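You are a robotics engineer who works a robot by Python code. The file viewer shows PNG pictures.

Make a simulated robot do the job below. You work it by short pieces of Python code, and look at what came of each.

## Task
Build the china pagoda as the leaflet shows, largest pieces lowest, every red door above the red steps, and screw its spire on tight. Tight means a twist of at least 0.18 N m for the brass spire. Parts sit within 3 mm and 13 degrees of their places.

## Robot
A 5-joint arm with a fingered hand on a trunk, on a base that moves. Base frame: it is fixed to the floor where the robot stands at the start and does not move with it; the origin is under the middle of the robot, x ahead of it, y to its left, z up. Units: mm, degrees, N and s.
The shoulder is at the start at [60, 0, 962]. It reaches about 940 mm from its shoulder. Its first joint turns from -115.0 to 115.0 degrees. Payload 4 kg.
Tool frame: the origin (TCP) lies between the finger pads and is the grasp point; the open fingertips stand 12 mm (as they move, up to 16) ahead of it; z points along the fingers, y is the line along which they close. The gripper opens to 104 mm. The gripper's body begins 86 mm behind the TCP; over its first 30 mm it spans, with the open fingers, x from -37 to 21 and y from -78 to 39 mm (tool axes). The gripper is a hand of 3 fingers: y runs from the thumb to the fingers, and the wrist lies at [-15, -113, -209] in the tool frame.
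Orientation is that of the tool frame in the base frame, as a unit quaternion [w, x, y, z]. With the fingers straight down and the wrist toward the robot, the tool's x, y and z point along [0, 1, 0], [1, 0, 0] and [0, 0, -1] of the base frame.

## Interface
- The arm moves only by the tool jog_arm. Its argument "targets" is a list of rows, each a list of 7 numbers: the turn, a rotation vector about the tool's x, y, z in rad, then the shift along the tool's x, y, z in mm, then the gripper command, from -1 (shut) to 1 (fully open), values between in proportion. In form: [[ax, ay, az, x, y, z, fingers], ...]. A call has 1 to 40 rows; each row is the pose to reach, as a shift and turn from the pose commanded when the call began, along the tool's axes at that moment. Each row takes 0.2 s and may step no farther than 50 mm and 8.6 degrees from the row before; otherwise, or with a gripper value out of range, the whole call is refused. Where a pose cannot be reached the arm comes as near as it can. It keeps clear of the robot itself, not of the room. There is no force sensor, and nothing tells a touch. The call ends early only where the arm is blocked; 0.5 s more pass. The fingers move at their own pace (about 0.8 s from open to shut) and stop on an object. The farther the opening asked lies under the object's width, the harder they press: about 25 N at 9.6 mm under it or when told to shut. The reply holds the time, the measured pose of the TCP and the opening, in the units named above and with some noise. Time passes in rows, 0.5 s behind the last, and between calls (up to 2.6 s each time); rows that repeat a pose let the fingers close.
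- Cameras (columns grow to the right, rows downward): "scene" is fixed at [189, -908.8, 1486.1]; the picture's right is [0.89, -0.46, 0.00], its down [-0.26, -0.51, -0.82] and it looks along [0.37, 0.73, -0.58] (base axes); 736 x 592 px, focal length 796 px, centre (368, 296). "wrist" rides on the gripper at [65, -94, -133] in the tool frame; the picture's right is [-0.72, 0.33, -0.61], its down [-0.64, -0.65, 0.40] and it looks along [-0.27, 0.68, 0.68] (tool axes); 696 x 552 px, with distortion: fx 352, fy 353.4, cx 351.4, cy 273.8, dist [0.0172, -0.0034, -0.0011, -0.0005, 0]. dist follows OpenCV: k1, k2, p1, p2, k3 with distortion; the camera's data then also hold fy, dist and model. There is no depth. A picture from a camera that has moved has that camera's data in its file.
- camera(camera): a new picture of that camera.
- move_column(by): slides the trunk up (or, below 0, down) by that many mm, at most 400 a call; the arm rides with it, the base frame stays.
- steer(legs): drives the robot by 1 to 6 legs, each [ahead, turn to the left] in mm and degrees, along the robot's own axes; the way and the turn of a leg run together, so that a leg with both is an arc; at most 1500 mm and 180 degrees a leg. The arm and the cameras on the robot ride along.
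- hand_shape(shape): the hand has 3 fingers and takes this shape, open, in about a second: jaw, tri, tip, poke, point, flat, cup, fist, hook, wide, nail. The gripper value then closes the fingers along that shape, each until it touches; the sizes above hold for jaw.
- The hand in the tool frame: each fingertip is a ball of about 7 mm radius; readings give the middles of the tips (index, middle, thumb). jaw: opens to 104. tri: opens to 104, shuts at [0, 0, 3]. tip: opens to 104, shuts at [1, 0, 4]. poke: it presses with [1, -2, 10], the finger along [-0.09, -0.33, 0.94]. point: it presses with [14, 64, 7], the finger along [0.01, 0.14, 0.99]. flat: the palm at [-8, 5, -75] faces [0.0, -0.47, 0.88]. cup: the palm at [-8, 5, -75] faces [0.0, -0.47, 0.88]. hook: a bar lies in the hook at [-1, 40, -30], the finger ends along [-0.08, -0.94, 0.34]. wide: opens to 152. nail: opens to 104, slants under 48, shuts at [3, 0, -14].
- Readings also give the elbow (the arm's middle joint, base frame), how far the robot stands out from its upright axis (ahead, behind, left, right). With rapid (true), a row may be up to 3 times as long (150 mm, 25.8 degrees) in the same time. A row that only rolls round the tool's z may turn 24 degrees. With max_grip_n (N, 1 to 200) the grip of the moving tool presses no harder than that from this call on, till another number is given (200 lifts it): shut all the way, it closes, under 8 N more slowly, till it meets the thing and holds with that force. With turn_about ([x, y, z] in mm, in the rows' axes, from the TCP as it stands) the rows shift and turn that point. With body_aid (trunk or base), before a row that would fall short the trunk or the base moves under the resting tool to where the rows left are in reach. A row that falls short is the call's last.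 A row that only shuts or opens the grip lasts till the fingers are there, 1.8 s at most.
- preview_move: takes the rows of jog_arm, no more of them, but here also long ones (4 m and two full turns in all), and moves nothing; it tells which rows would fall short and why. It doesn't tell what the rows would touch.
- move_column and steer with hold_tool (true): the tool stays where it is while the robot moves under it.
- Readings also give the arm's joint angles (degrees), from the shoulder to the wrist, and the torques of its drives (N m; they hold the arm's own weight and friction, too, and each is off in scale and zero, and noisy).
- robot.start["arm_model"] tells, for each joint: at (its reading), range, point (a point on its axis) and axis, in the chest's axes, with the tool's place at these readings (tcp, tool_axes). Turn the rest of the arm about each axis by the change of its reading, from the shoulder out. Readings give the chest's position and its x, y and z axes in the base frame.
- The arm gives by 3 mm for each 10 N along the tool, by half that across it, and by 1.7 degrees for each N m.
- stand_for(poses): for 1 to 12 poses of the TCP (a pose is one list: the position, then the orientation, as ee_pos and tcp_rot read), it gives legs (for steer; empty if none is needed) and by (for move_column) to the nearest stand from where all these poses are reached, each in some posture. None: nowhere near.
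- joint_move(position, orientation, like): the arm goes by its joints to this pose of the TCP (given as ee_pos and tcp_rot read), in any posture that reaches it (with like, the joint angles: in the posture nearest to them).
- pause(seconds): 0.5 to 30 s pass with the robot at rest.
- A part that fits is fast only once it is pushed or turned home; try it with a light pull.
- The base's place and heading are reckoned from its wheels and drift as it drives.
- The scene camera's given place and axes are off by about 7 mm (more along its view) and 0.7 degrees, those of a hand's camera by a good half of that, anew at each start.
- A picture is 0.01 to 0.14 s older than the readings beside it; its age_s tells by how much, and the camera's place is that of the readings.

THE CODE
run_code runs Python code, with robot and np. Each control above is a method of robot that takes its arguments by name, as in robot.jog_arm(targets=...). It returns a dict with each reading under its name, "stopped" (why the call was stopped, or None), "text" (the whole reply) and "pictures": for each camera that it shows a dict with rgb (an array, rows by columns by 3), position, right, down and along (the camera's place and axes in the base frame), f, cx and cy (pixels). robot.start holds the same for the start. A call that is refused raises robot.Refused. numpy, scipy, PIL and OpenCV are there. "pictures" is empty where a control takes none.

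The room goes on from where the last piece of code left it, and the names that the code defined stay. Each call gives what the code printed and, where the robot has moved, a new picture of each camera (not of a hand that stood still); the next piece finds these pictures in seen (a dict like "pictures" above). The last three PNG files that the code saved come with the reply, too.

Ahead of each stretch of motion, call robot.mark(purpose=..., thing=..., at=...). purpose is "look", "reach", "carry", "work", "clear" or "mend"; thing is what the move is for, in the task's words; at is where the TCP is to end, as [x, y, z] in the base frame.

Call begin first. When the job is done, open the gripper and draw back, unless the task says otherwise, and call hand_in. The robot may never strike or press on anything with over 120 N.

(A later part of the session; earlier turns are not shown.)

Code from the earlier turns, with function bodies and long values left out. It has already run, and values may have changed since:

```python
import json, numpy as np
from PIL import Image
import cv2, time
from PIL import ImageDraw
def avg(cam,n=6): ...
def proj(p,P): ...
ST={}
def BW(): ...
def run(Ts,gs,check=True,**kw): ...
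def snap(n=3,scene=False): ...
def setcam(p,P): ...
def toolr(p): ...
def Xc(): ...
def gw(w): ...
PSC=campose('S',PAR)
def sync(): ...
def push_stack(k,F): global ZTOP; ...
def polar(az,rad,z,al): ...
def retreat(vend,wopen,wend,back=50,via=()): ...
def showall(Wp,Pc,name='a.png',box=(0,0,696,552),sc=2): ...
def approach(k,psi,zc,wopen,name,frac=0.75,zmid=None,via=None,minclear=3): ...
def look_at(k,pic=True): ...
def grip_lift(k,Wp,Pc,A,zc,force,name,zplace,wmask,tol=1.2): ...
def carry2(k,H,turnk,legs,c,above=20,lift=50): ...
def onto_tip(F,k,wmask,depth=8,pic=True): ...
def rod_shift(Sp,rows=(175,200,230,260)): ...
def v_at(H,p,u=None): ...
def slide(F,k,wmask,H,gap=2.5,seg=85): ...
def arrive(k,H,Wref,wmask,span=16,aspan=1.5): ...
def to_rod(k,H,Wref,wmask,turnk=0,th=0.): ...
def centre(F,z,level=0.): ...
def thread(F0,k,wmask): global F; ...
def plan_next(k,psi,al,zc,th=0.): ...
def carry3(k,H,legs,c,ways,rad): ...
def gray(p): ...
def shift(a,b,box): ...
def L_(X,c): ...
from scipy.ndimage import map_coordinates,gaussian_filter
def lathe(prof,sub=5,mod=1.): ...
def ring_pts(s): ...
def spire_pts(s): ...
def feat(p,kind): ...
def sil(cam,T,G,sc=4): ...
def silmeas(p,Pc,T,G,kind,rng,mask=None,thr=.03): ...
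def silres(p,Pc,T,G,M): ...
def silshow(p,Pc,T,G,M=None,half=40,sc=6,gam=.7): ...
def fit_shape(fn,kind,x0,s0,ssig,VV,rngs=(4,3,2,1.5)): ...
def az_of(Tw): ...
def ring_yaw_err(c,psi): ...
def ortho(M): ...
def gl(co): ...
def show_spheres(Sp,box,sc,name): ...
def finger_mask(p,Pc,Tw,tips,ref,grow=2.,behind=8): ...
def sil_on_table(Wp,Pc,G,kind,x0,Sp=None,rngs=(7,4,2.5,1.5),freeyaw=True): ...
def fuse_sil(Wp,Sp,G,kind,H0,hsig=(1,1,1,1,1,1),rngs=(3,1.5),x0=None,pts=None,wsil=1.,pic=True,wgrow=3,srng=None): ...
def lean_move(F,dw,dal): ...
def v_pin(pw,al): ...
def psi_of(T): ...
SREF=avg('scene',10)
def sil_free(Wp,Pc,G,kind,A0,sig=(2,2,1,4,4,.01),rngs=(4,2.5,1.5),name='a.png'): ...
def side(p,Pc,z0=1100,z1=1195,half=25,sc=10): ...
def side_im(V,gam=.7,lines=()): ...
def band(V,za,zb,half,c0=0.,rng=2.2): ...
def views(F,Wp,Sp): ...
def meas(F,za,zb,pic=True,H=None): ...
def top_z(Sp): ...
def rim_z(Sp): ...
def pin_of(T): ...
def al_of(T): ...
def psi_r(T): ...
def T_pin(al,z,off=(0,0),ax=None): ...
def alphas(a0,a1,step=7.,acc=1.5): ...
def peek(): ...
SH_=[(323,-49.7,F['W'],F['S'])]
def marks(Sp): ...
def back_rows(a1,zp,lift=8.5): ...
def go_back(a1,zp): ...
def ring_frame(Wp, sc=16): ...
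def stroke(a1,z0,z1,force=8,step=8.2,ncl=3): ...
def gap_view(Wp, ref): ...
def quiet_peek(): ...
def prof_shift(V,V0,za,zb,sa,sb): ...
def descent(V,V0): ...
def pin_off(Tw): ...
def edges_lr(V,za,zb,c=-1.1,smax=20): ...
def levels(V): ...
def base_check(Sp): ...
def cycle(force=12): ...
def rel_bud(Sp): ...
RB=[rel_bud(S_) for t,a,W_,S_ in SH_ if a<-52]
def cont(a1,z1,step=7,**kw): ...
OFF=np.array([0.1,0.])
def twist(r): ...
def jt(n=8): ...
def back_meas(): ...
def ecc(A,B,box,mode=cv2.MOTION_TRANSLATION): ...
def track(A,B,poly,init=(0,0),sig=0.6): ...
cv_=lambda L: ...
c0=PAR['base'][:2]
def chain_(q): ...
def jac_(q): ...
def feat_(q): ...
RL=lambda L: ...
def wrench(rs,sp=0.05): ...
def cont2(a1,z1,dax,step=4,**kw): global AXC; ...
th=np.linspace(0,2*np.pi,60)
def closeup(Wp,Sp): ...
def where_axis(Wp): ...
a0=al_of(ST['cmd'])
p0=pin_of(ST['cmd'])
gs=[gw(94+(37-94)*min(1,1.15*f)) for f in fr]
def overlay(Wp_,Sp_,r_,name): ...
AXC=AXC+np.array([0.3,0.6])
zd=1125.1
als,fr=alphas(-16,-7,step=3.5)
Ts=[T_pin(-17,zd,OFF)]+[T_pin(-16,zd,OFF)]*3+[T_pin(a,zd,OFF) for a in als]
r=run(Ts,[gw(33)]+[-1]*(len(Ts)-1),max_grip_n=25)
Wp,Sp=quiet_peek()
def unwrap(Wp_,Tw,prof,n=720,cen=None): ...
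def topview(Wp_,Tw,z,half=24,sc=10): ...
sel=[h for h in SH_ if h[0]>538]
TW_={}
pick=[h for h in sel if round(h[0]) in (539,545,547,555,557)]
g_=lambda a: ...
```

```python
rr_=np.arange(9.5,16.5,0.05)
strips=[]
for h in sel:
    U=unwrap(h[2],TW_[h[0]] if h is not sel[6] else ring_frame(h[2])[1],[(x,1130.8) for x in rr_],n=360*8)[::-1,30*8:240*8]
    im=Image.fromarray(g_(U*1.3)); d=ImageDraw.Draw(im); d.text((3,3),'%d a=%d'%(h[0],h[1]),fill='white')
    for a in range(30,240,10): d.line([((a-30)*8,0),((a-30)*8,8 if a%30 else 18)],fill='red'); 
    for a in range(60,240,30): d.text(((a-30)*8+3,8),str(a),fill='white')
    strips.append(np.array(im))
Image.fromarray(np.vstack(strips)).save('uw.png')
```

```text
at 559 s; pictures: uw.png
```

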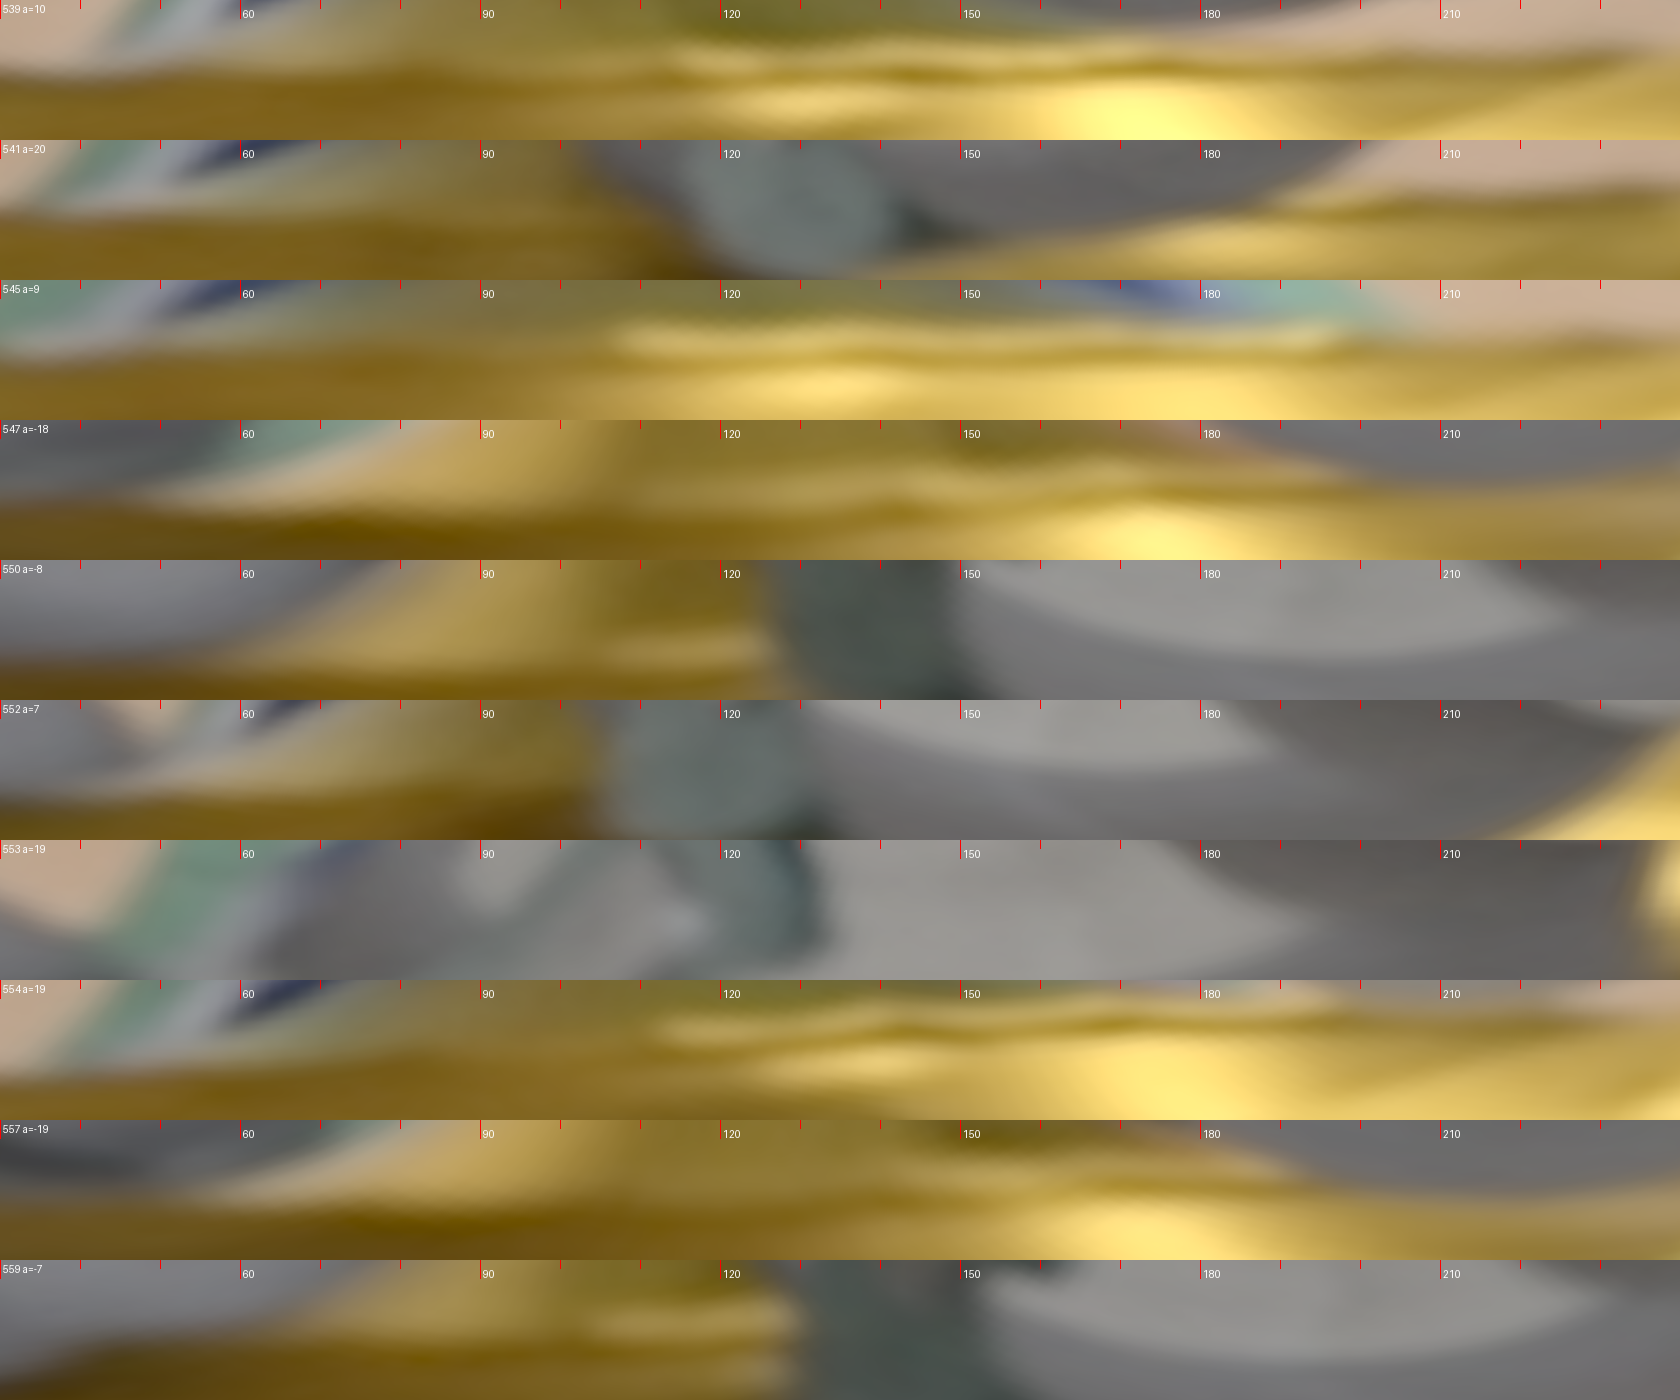

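```python
from scipy.ndimage import gaussian_filter1d
def rim_phase(Wp_,Tw,a0=52,a1=120,plot=None):
    rr_=np.arange(10.5,15.5,0.04); U=unwrap(Wp_,Tw,[(x,1130.8) for x in rr_],n=720); G=np.log(U[...,:2].sum(-1)+5)
    G=gaussian_filter(G,(4,2)); D=np.gradient(G,axis=0); A=np.arange(int(a0*2),int(a1*2)); e=[]
    i=np.argmax(D[:,A].mean(1)); 
    for a in A:
        lo,hi=max(1,i-28),min(len(rr_)-1,i+28); k=lo+np.argmax(D[lo:hi,a]); y0,y1,y2=D[k-1:k+2,a]; e.append(rr_[k]+0.04*np.clip(.5*(y0-y2)/(y0-2*y1+y2-1e-12),-1,1))
    e=np.array(e); a=A/2.; x=(a-a.mean())/30; M=np.c_[np.ones_like(x),x,x*x,np.cos(np.radians(12*a)),np.sin(np.radians(12*a))]; c=np.linalg.lstsq(M,e,rcond=None)[0]
    if plot is not None: plot.append((a,e-M[:,:3]@c[:3]))
    return round(float(np.degrees(np.arctan2(c[4],c[3]))/12%30),1),round(float(np.hypot(c[3],c[4])),2),round(float(np.std(M@c-e)),2)
PL=[]
for h in sel:
    if h is sel[6]: continue
    Tw=TW_[h[0]] if h is not sel[7] else ring_frame(h[2])[1]
    print(round(h[0]),round(h[1]),rim_phase(h[2],Tw,52,100 if round(h[0]) in (542,552) else 120,PL),rim_phase(h[2],Tw,110,180))
im=Image.new('RGB',(900,100*len(PL)),'white'); d=ImageDraw.Draw(im)
for k,(a,e) in enumerate(PL):
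    d.line([((x-45)*11,100*k+50-y*150) for x,y in zip(a,e)],fill='blue'); d.line([(0,100*k+50),(900,100*k+50)],fill='grey')
for a in range(50,125,10): d.line([((a-45)*11,0),((a-45)*11,100*len(PL))],fill='pink'); d.text(((a-45)*11+2,2),str(a),fill='red')
im.save('pl.png')
```

```text
539 10 (22.0, 0.19, 0.07) (19.6, 0.1, 0.05)
542 20 (12.5, 0.2, 0.05) (10.4, 0.2, 0.5)
545 9 (15.8, 0.16, 0.12) (17.3, 0.11, 0.05)
547 -18 (11.3, 0.09, 0.15) (21.0, 0.13, 0.1)
550 -8 (8.2, 0.08, 0.09) (4.9, 0.09, 0.27)
552 7 (20.0, 0.25, 0.13) (25.3, 0.72, 0.47)
554 19 (21.3, 0.26, 0.13) (30.0, 0.17, 0.22)
557 -19 (12.3, 0.18, 0.12) (18.8, 0.25, 0.05)
559 -7 (22.6, 0.06, 0.24) (13.5, 0.28, 0.58)
at 559 s; pictures: pl.png
```

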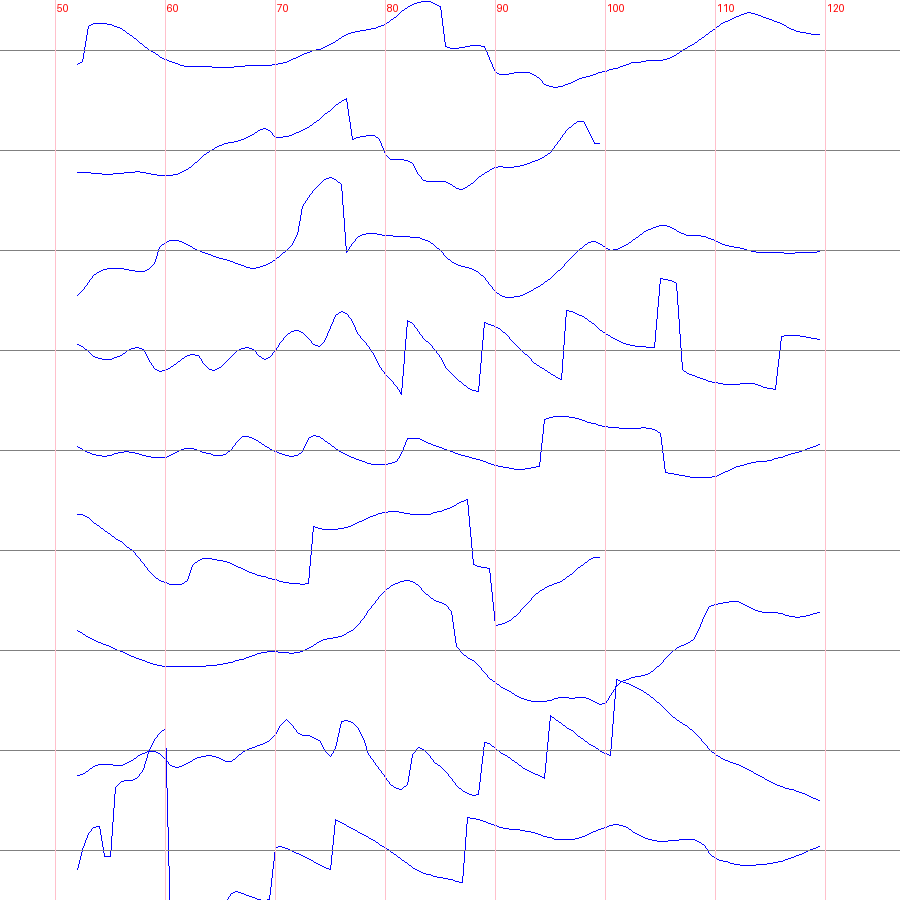

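```python
r=cont2(5,zd-0.5,(0,0),step=5)
Wp,Sp=quiet_peek(); base_check(Sp); where_axis(Wp); overlay(Wp,Sp,r,'ov3.png')
```

```text
t 561.1 stop None tcpW [ 628.95 -182.93 1129.3 ] err [ 1.44 -1.38  1.22] [-0.11 -0.13 -0.16] w 15.1 q [89.4 31.6 67.  43.9  8.2] cz 1082.2
6 turn -16.9 [2.43, -18.98, 1.31, -8.84, -0.15, -0.68, 0.06] [[7.8, 11.9, 3.0], [-9.1, 16.5, 3.9], [-1.6, -15.1, 3.7]]
('F', [-3.3, -0.0, 0.6], 'twist', np.float64(0.169), '+-', np.float64(0.059), 'piv', np.float64(-0.0), np.float64(0.005), 'd', [2.44, -0.13, -0.5, -0.04, 0.03], 'row7', [0.035, -0.016, 0.012, 0.793, 0.605, 0.069])
moved px [('baseL', [-2.0199999809265137, 2.240000009536743]), ('baseR', [-1.5399999618530273, 2.5399999618530273]), ('R5L', [-2.1700000762939453, 1.25]), ('R5R', [0.25, 1.1100000143051147]), ('leaflet', [-0.0, 0.0])]
axis in tool [1.4 0.1 3.6] z 1123.6 cmd frame [  87.8 -681.4 1124.6] AXC [  86.5 -681.4]
tips r,z [(13.4, 1124.8), (19.4, 1122.5), (15.5, 1123.0)]
at 561 s; pictures: scene, wrist, ov3.png
```

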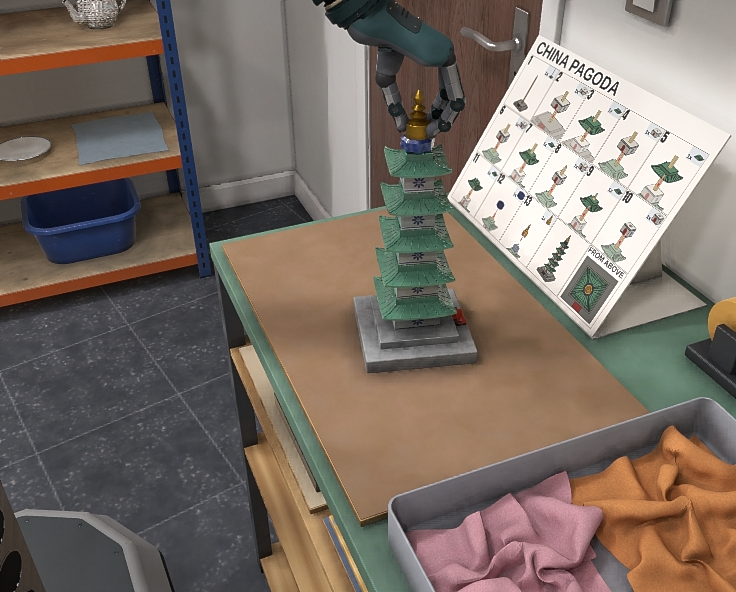

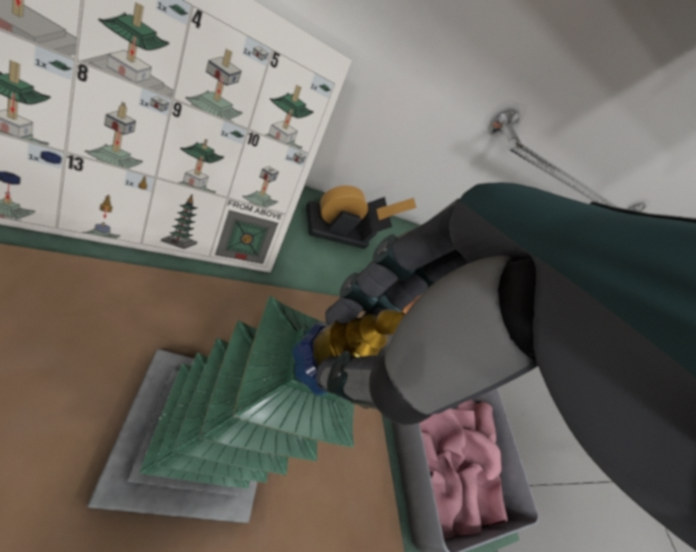

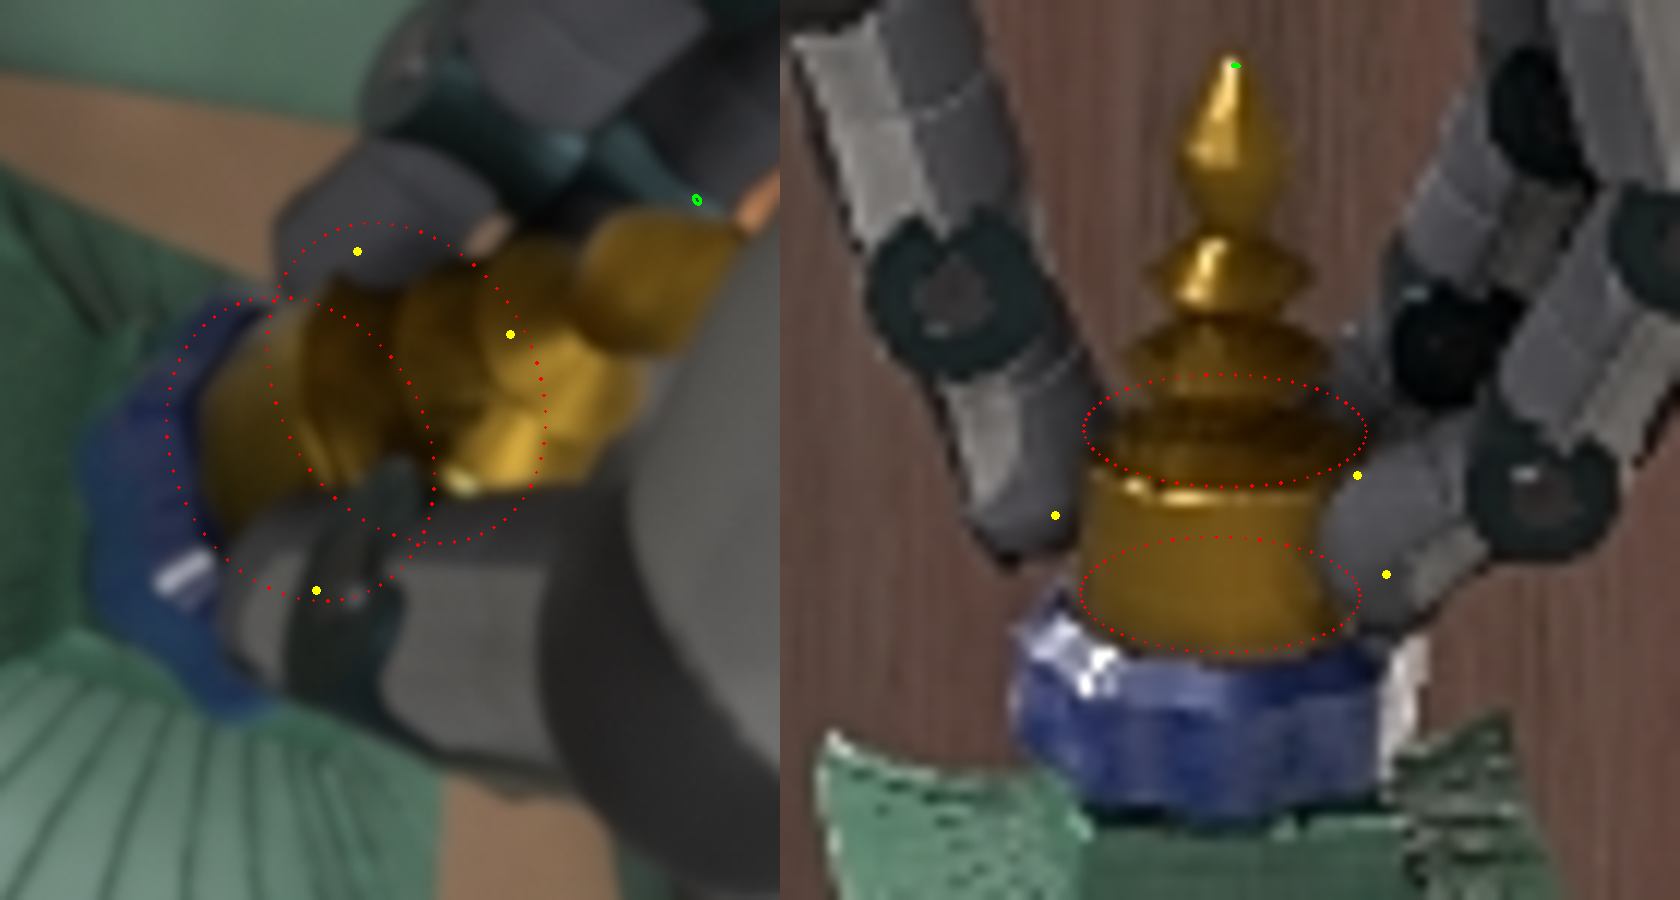

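```python
r=cont2(14,zd-0.5,(0,0),step=4)
Wp,Sp=quiet_peek(); base_check(Sp); where_axis(Wp); overlay(Wp,Sp,r,'ov4.png')
```

```text
t 562.5 stop None tcpW [ 628.51 -185.1  1128.5 ] err [ 0.38 -2.21  0.53] [-0.36 -0.16 -0.33] w 13.9 q [90.2 29.2 72.  39.2 22.2] cz 1082.3
6 turn -11.9 [2.46, -16.63, 1.4, -6.17, -0.13, 0.39, -0.07] [[7.8, 11.9, 3.0], [-9.0, 15.2, 3.9], [0.4, -13.2, 2.9]]
('F', [-3.5, 3.6, -2.7], 'twist', np.float64(0.17), '+-', np.float64(0.062), 'piv', np.float64(0.0), np.float64(-0.0), 'd', [2.47, 1.65, 2.19, 1.07, -0.1], 'row7', [0.028, -0.022, 0.018, 0.77, 0.608, 0.192])
moved px [('baseL', [-2.490000009536743, 2.609999895095825]), ('baseR', [-1.7899999618530273, 2.950000047683716]), ('R5L', [-2.7100000381469727, 1.2699999809265137]), ('R5R', [-0.5400000214576721, 4.369999885559082]), ('leaflet', [0.0, -0.0])]
axis in tool [ 1.7 -0.9  3.9] z 1124.2 cmd frame [  88.4 -680.9 1124.6] AXC [  86.5 -681.4]
tips r,z [(14.0, 1126.8), (19.1, 1121.9), (12.4, 1124.7)]
at 562 s; pictures: scene, wrist, ov4.png
```

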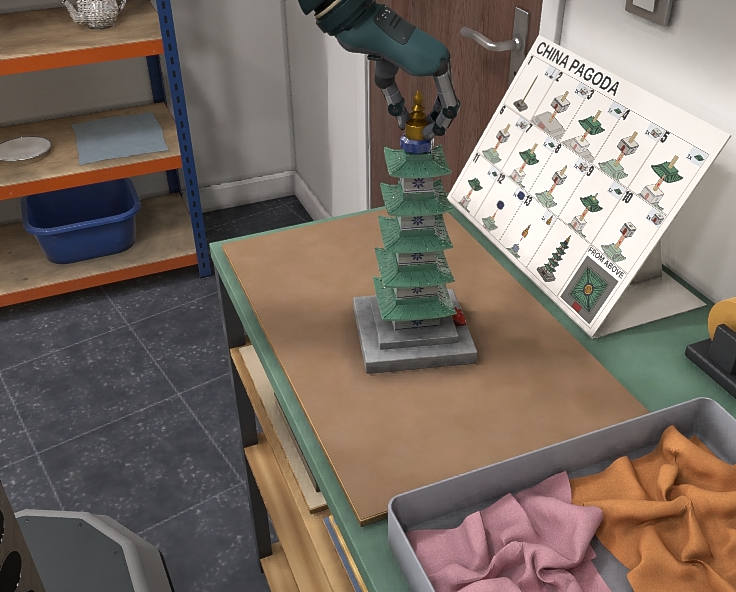

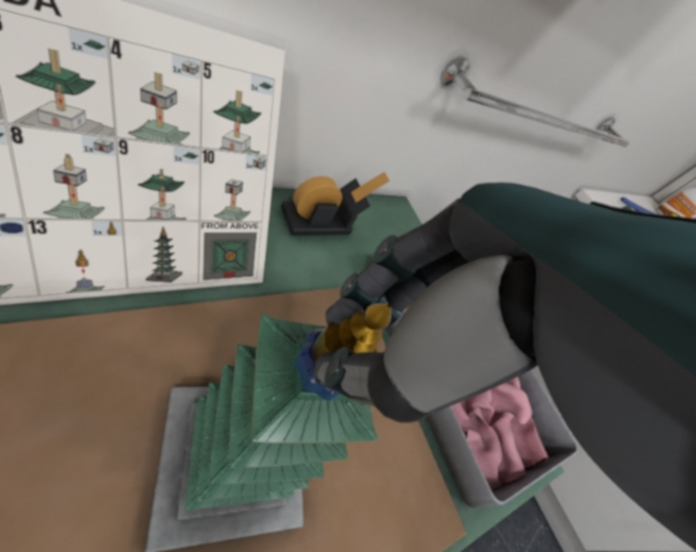

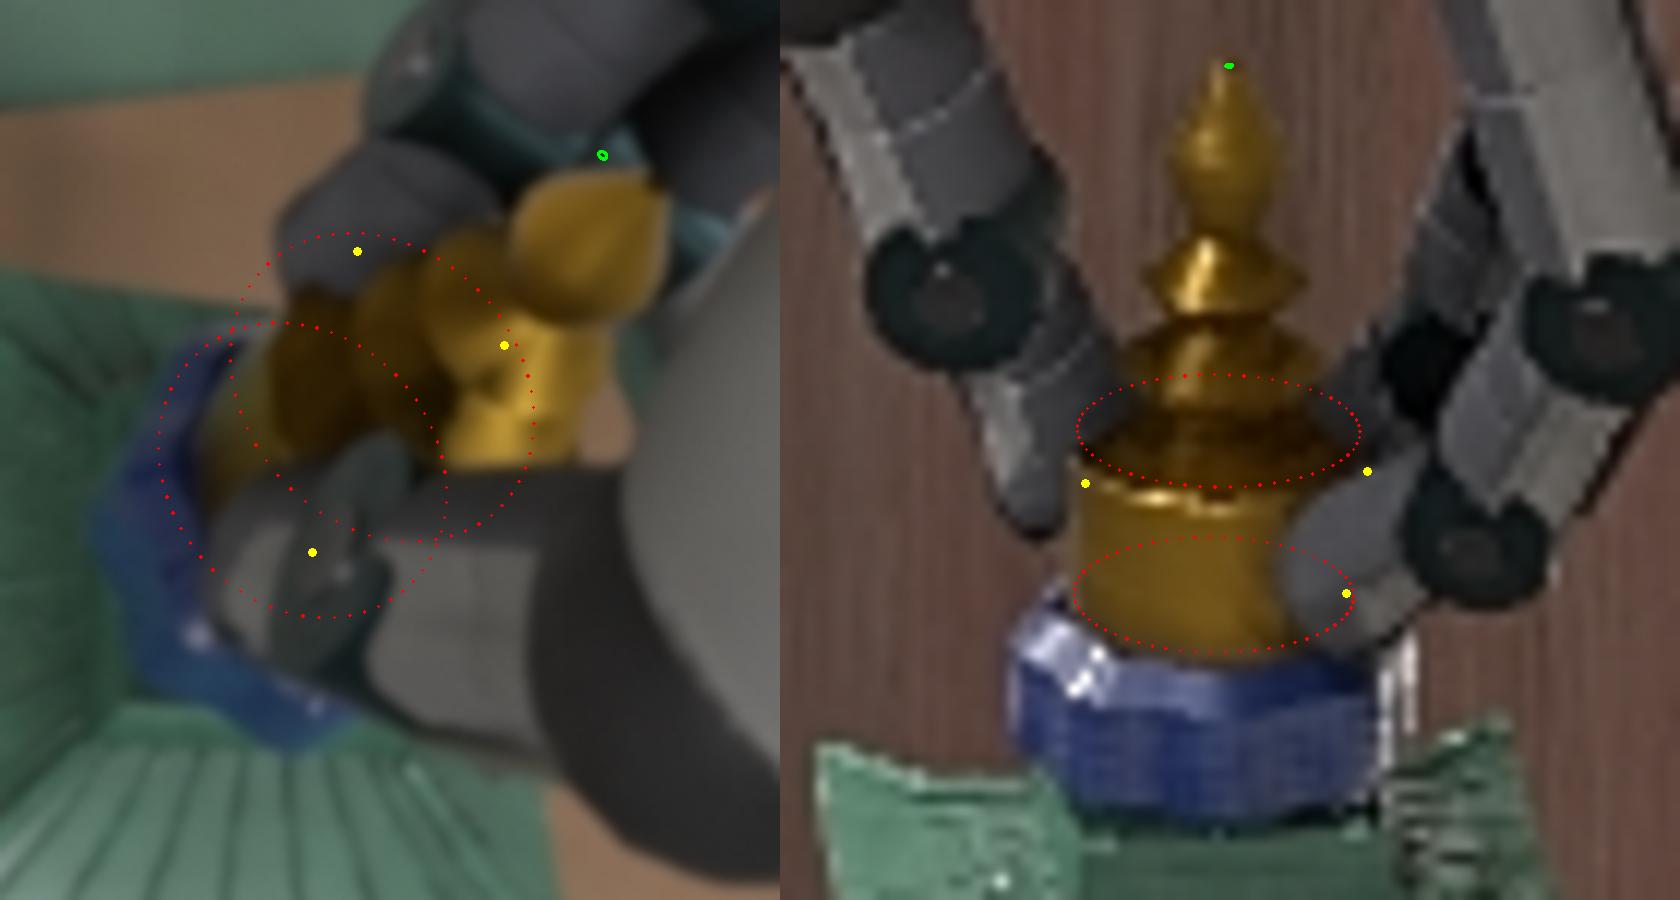

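```python
def rimcrop(Sp_,lab):
    dd=np.array(shift(SREF,Sp_,(352,335,385,375))[0])
    x=(np.arange(34*10)+.5)/10+402+dd[0]; y=(np.arange(52*10)+.5)/10+88+dd[1]*.6; X,Y=np.meshgrid(x,y)
    I=cv2.remap(np.asarray(Sp_['rgb'],np.float32),X.astype(np.float32),Y.astype(np.float32),cv2.INTER_LANCZOS4)
    im=Image.fromarray(I.clip(0,255).astype(np.uint8)); ImageDraw.Draw(im).text((2,2),lab,fill='white'); return np.array(im)
prev=[h for h in SH_ if abs(h[1]+55)<2]
late=[h for h in SH_ if h[0]>544]
print(len(prev),len(late))
T1=[rimcrop(h[3],'%d a%d'%(h[0],h[1])) for h in prev[-6:]]
late=[h for h in late if h is not sel[6]]
T2=[rimcrop(h[3],'%d a%d'%(h[0],h[1])) for h in late]
while len(T2)<12: T2.append(T2[-1]*0)
Image.fromarray(np.vstack([np.hstack(T1),np.hstack(T2[:6]),np.hstack(T2[6:12])])).save('rc.png')
```

```text
18 10
at 562 s; pictures: none, as the robot has not moved
```

View /workdir/runs/start0/rc.png

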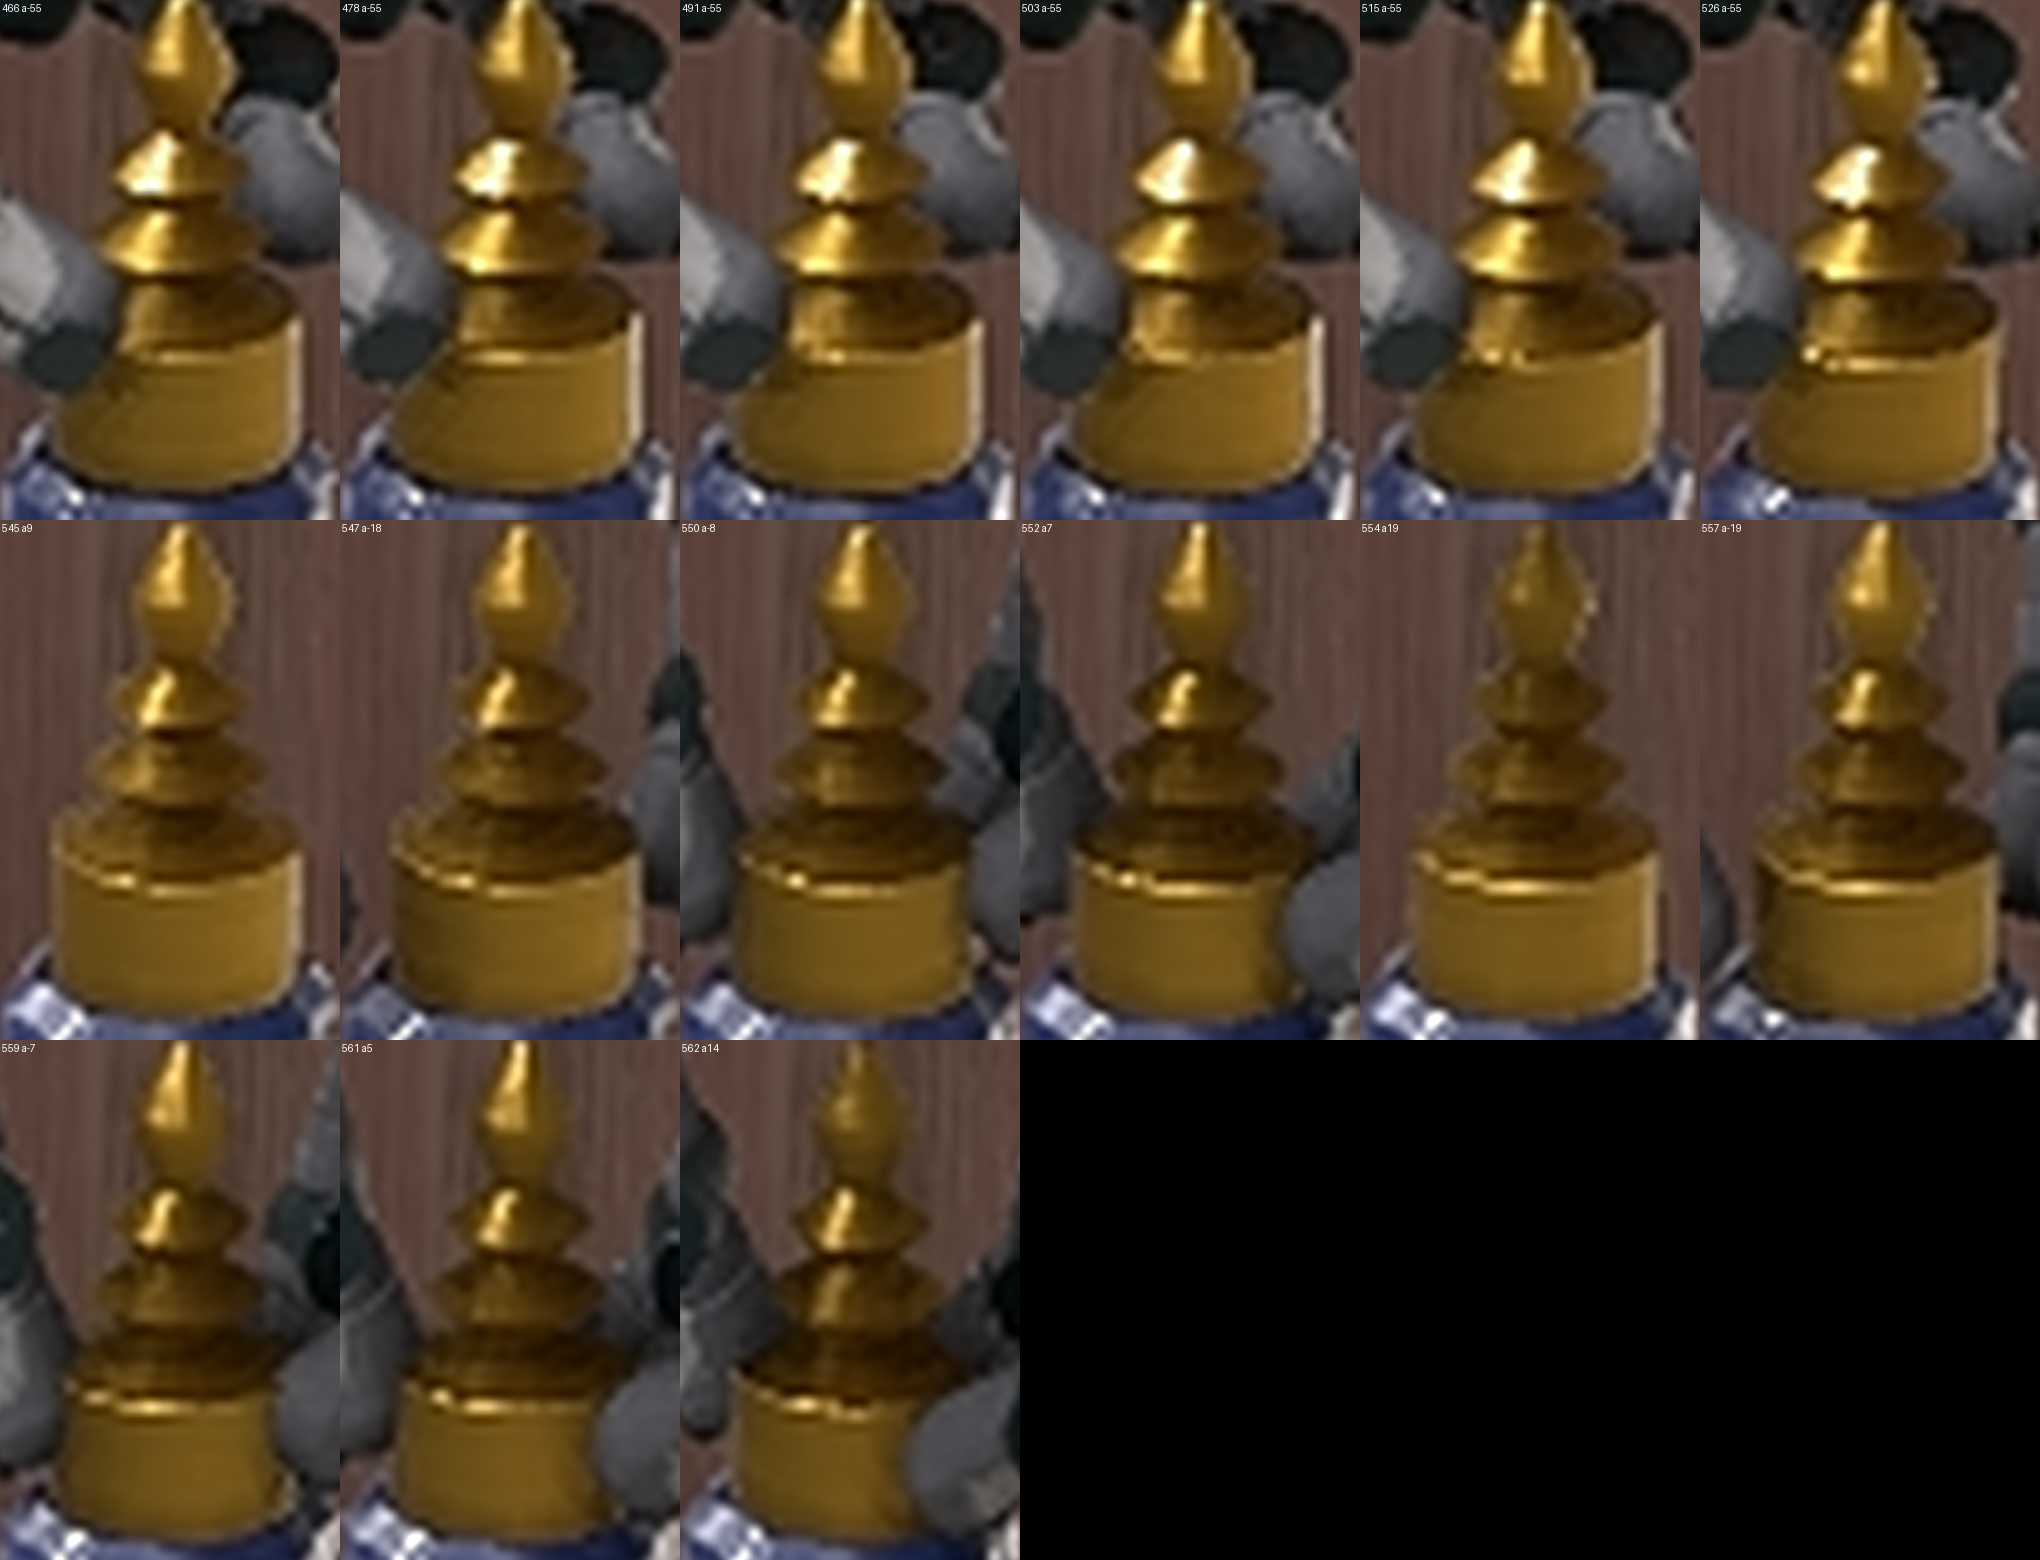

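```python
a0=al_of(ST['cmd']); z0=pin_of(ST['cmd'])[2]
Ts=[T_pin(a0,z0+.4,OFF),T_pin(a0-1,z0+1,OFF),T_pin(a0-3,z0+1,OFF)]
robot.mark(purpose='reach',thing='brass spire',at=[629,-184,1128])
r=run(Ts,[gw(44)]*3); print(r['joint torques'],r['fingertips']); print(wrench([r]))
Wp=snap(10); Sp=avg('scene',8); SH_.append((ST['r']['t'],al_of(ST['cmd']),Wp,Sp)); base_check(Sp); where_axis(Wp); print('RB',round(rel_bud(Sp)-RB[0],2))
def strip(h):
    Tw=ring_frame(h[2])[1]; U=unwrap(h[2],Tw,[(x,1130.8) for x in np.arange(9.5,16.5,0.05)],n=360*8)[::-1,30*8:240*8]
    im=Image.fromarray(g_(U*1.3)); d=ImageDraw.Draw(im); d.text((3,3),'%d a=%d'%(h[0],h[1]),fill='white')
    for a in range(30,240,10): d.line([((a-30)*8,0),((a-30)*8,8 if a%30 else 18)],fill='red')
    for a in range(60,240,30): d.text(((a-30)*8+3,8),str(a),fill='white')
    return np.array(im)
TOP=[sel[0],sel[2],sel[7],SH_[-1]]
Image.fromarray(np.vstack([strip(h) for h in TOP])).save('uw2.png')
```

```text
t 564.3 stop None tcpW [ 627.33 -184.83 1128.9 ] err [-0.07 -0.97 -0.12] [-0.02  0.05  0.14] w 44.7 q [90.  30.2 70.  41.4 18. ] cz 1082.2
[0.59, -19.15, 1.41, -8.17, -0.16, -0.56, -0.01] [[8.0, 29.0, 3.6], [-8.9, 30.2, 4.0], [1.1, -29.5, 2.8]]
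('F', [-0.9, 0.9, 0.4], 'twist', np.float64(0.002), '+-', np.float64(0.06), 'piv', np.float64(0.001), np.float64(-0.005), 'd', [0.6, -0.62, 0.18, 0.1, -0.04], 'row7', [0.031, -0.02, 0.016, 0.784, 0.602, 0.153])
moved px [('baseL', [-2.5199999809265137, 2.569999933242798]), ('baseR', [-1.840000033378601, 2.9000000953674316]), ('R5L', [-2.609999895095825, 1.2400000095367432]), ('R5R', [-0.7699999809265137, 4.380000114440918]), ('leaflet', [-0.0, 0.0])]
axis in tool [ 2.  -0.3  3.9] z 1124.5 cmd frame [  88.5 -681.4 1125.6] AXC [  86.5 -681.4]
RB -4.15
at 564 s; pictures: scene, wrist, uw2.png
```

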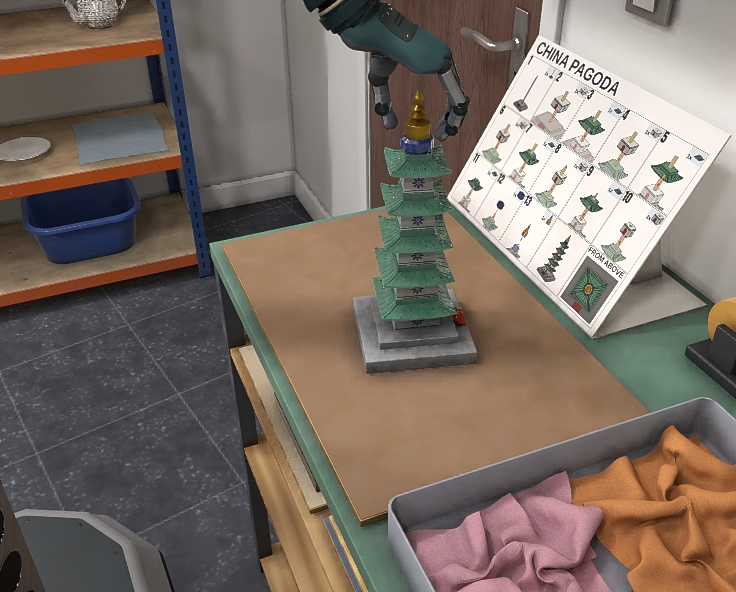

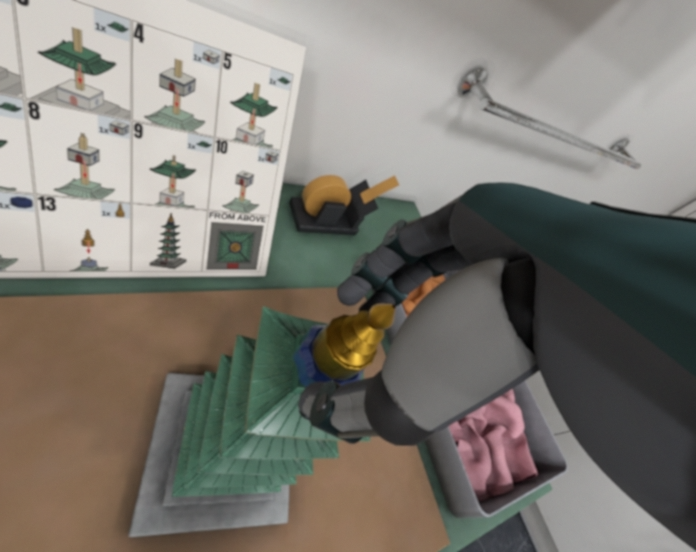

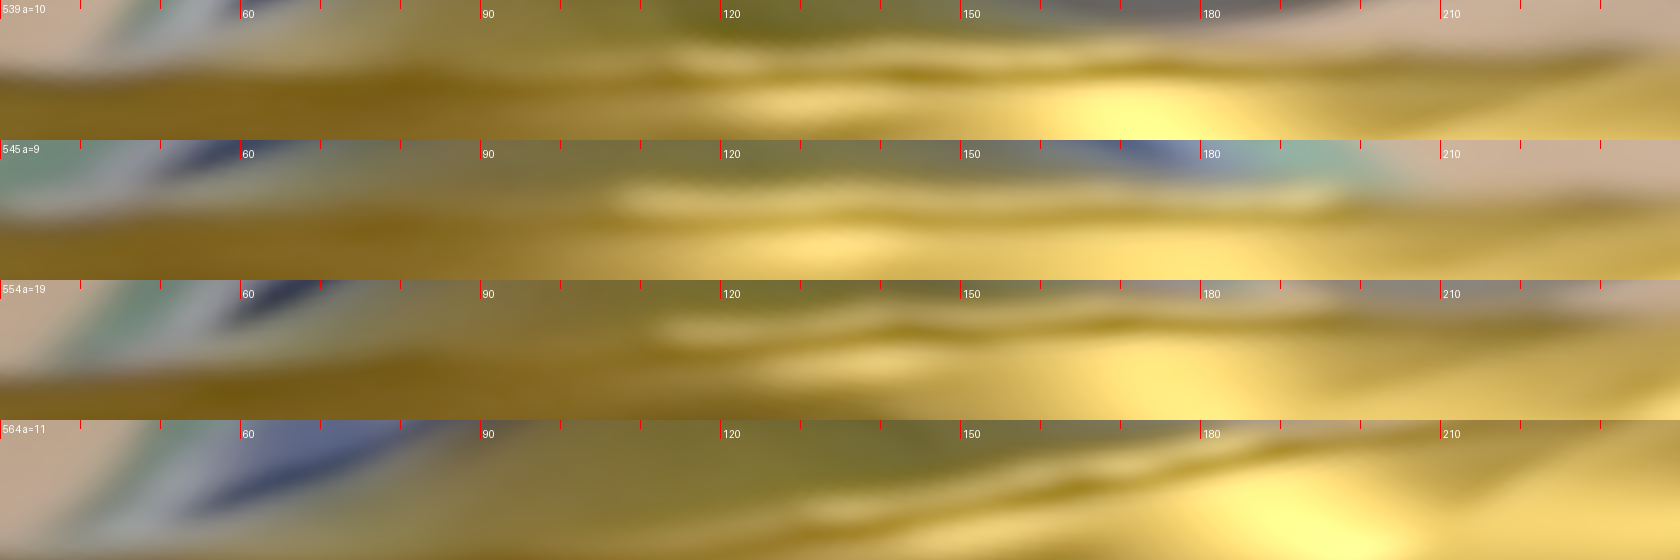

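```python
late=[h for h in SH_ if h[0]>538]
print([(round(h[0],1),round(h[1])) for h in late])
def cam_pose(h):
    # camera pose from the readings only (rotation is good to about 0.2 deg); position is fitted on the spire
    return BW()@toolr(h[2])
def plane(Wp_,Tw,cen,z=1130.8,half=18,sc=14):
    cam=setcam(Wp_,Tw@Xc()); s=(np.arange(2*half*sc)+.5)/sc-half; X,Y=np.meshgrid(s,-s)
    uv=proj(cam,np.c_[cen[0]+X.ravel(),cen[1]+Y.ravel(),np.full(X.size,z)]).astype(np.float32).reshape(*X.shape,2)
    return cv2.remap(np.asarray(Wp_['rgb'],np.float32),uv[...,0],uv[...,1],cv2.INTER_LANCZOS4)
tiles=[]
for h in late:
    Tw=cam_pose(h); I=plane(h[2],Tw,c0+[-2,-3]); I=I+1.2*(I-gaussian_filter(I,(10,10,0)))
    im=Image.fromarray(g_(I*1.4)); ImageDraw.Draw(im).text((3,3),'%.1f a=%d'%(h[0],h[1]),fill='white'); tiles.append(np.array(im))
while len(tiles)%4: tiles.append(tiles[-1]*0)
Image.fromarray(np.vstack([np.hstack(tiles[i:i+4]) for i in range(0,len(tiles),4)])).save('tv2.png')
```

```text
[(539.0, 10), (541.7, 20), (545.1, 9), (547.4, -18), (550.3, -8), (552.1, 7), (553.5, 19), (554.4, 19), (557.1, -19), (559.4, -7), (561.1, 5), (562.5, 14), (564.3, 11)]
at 564 s; pictures: none, as the robot has not moved
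```

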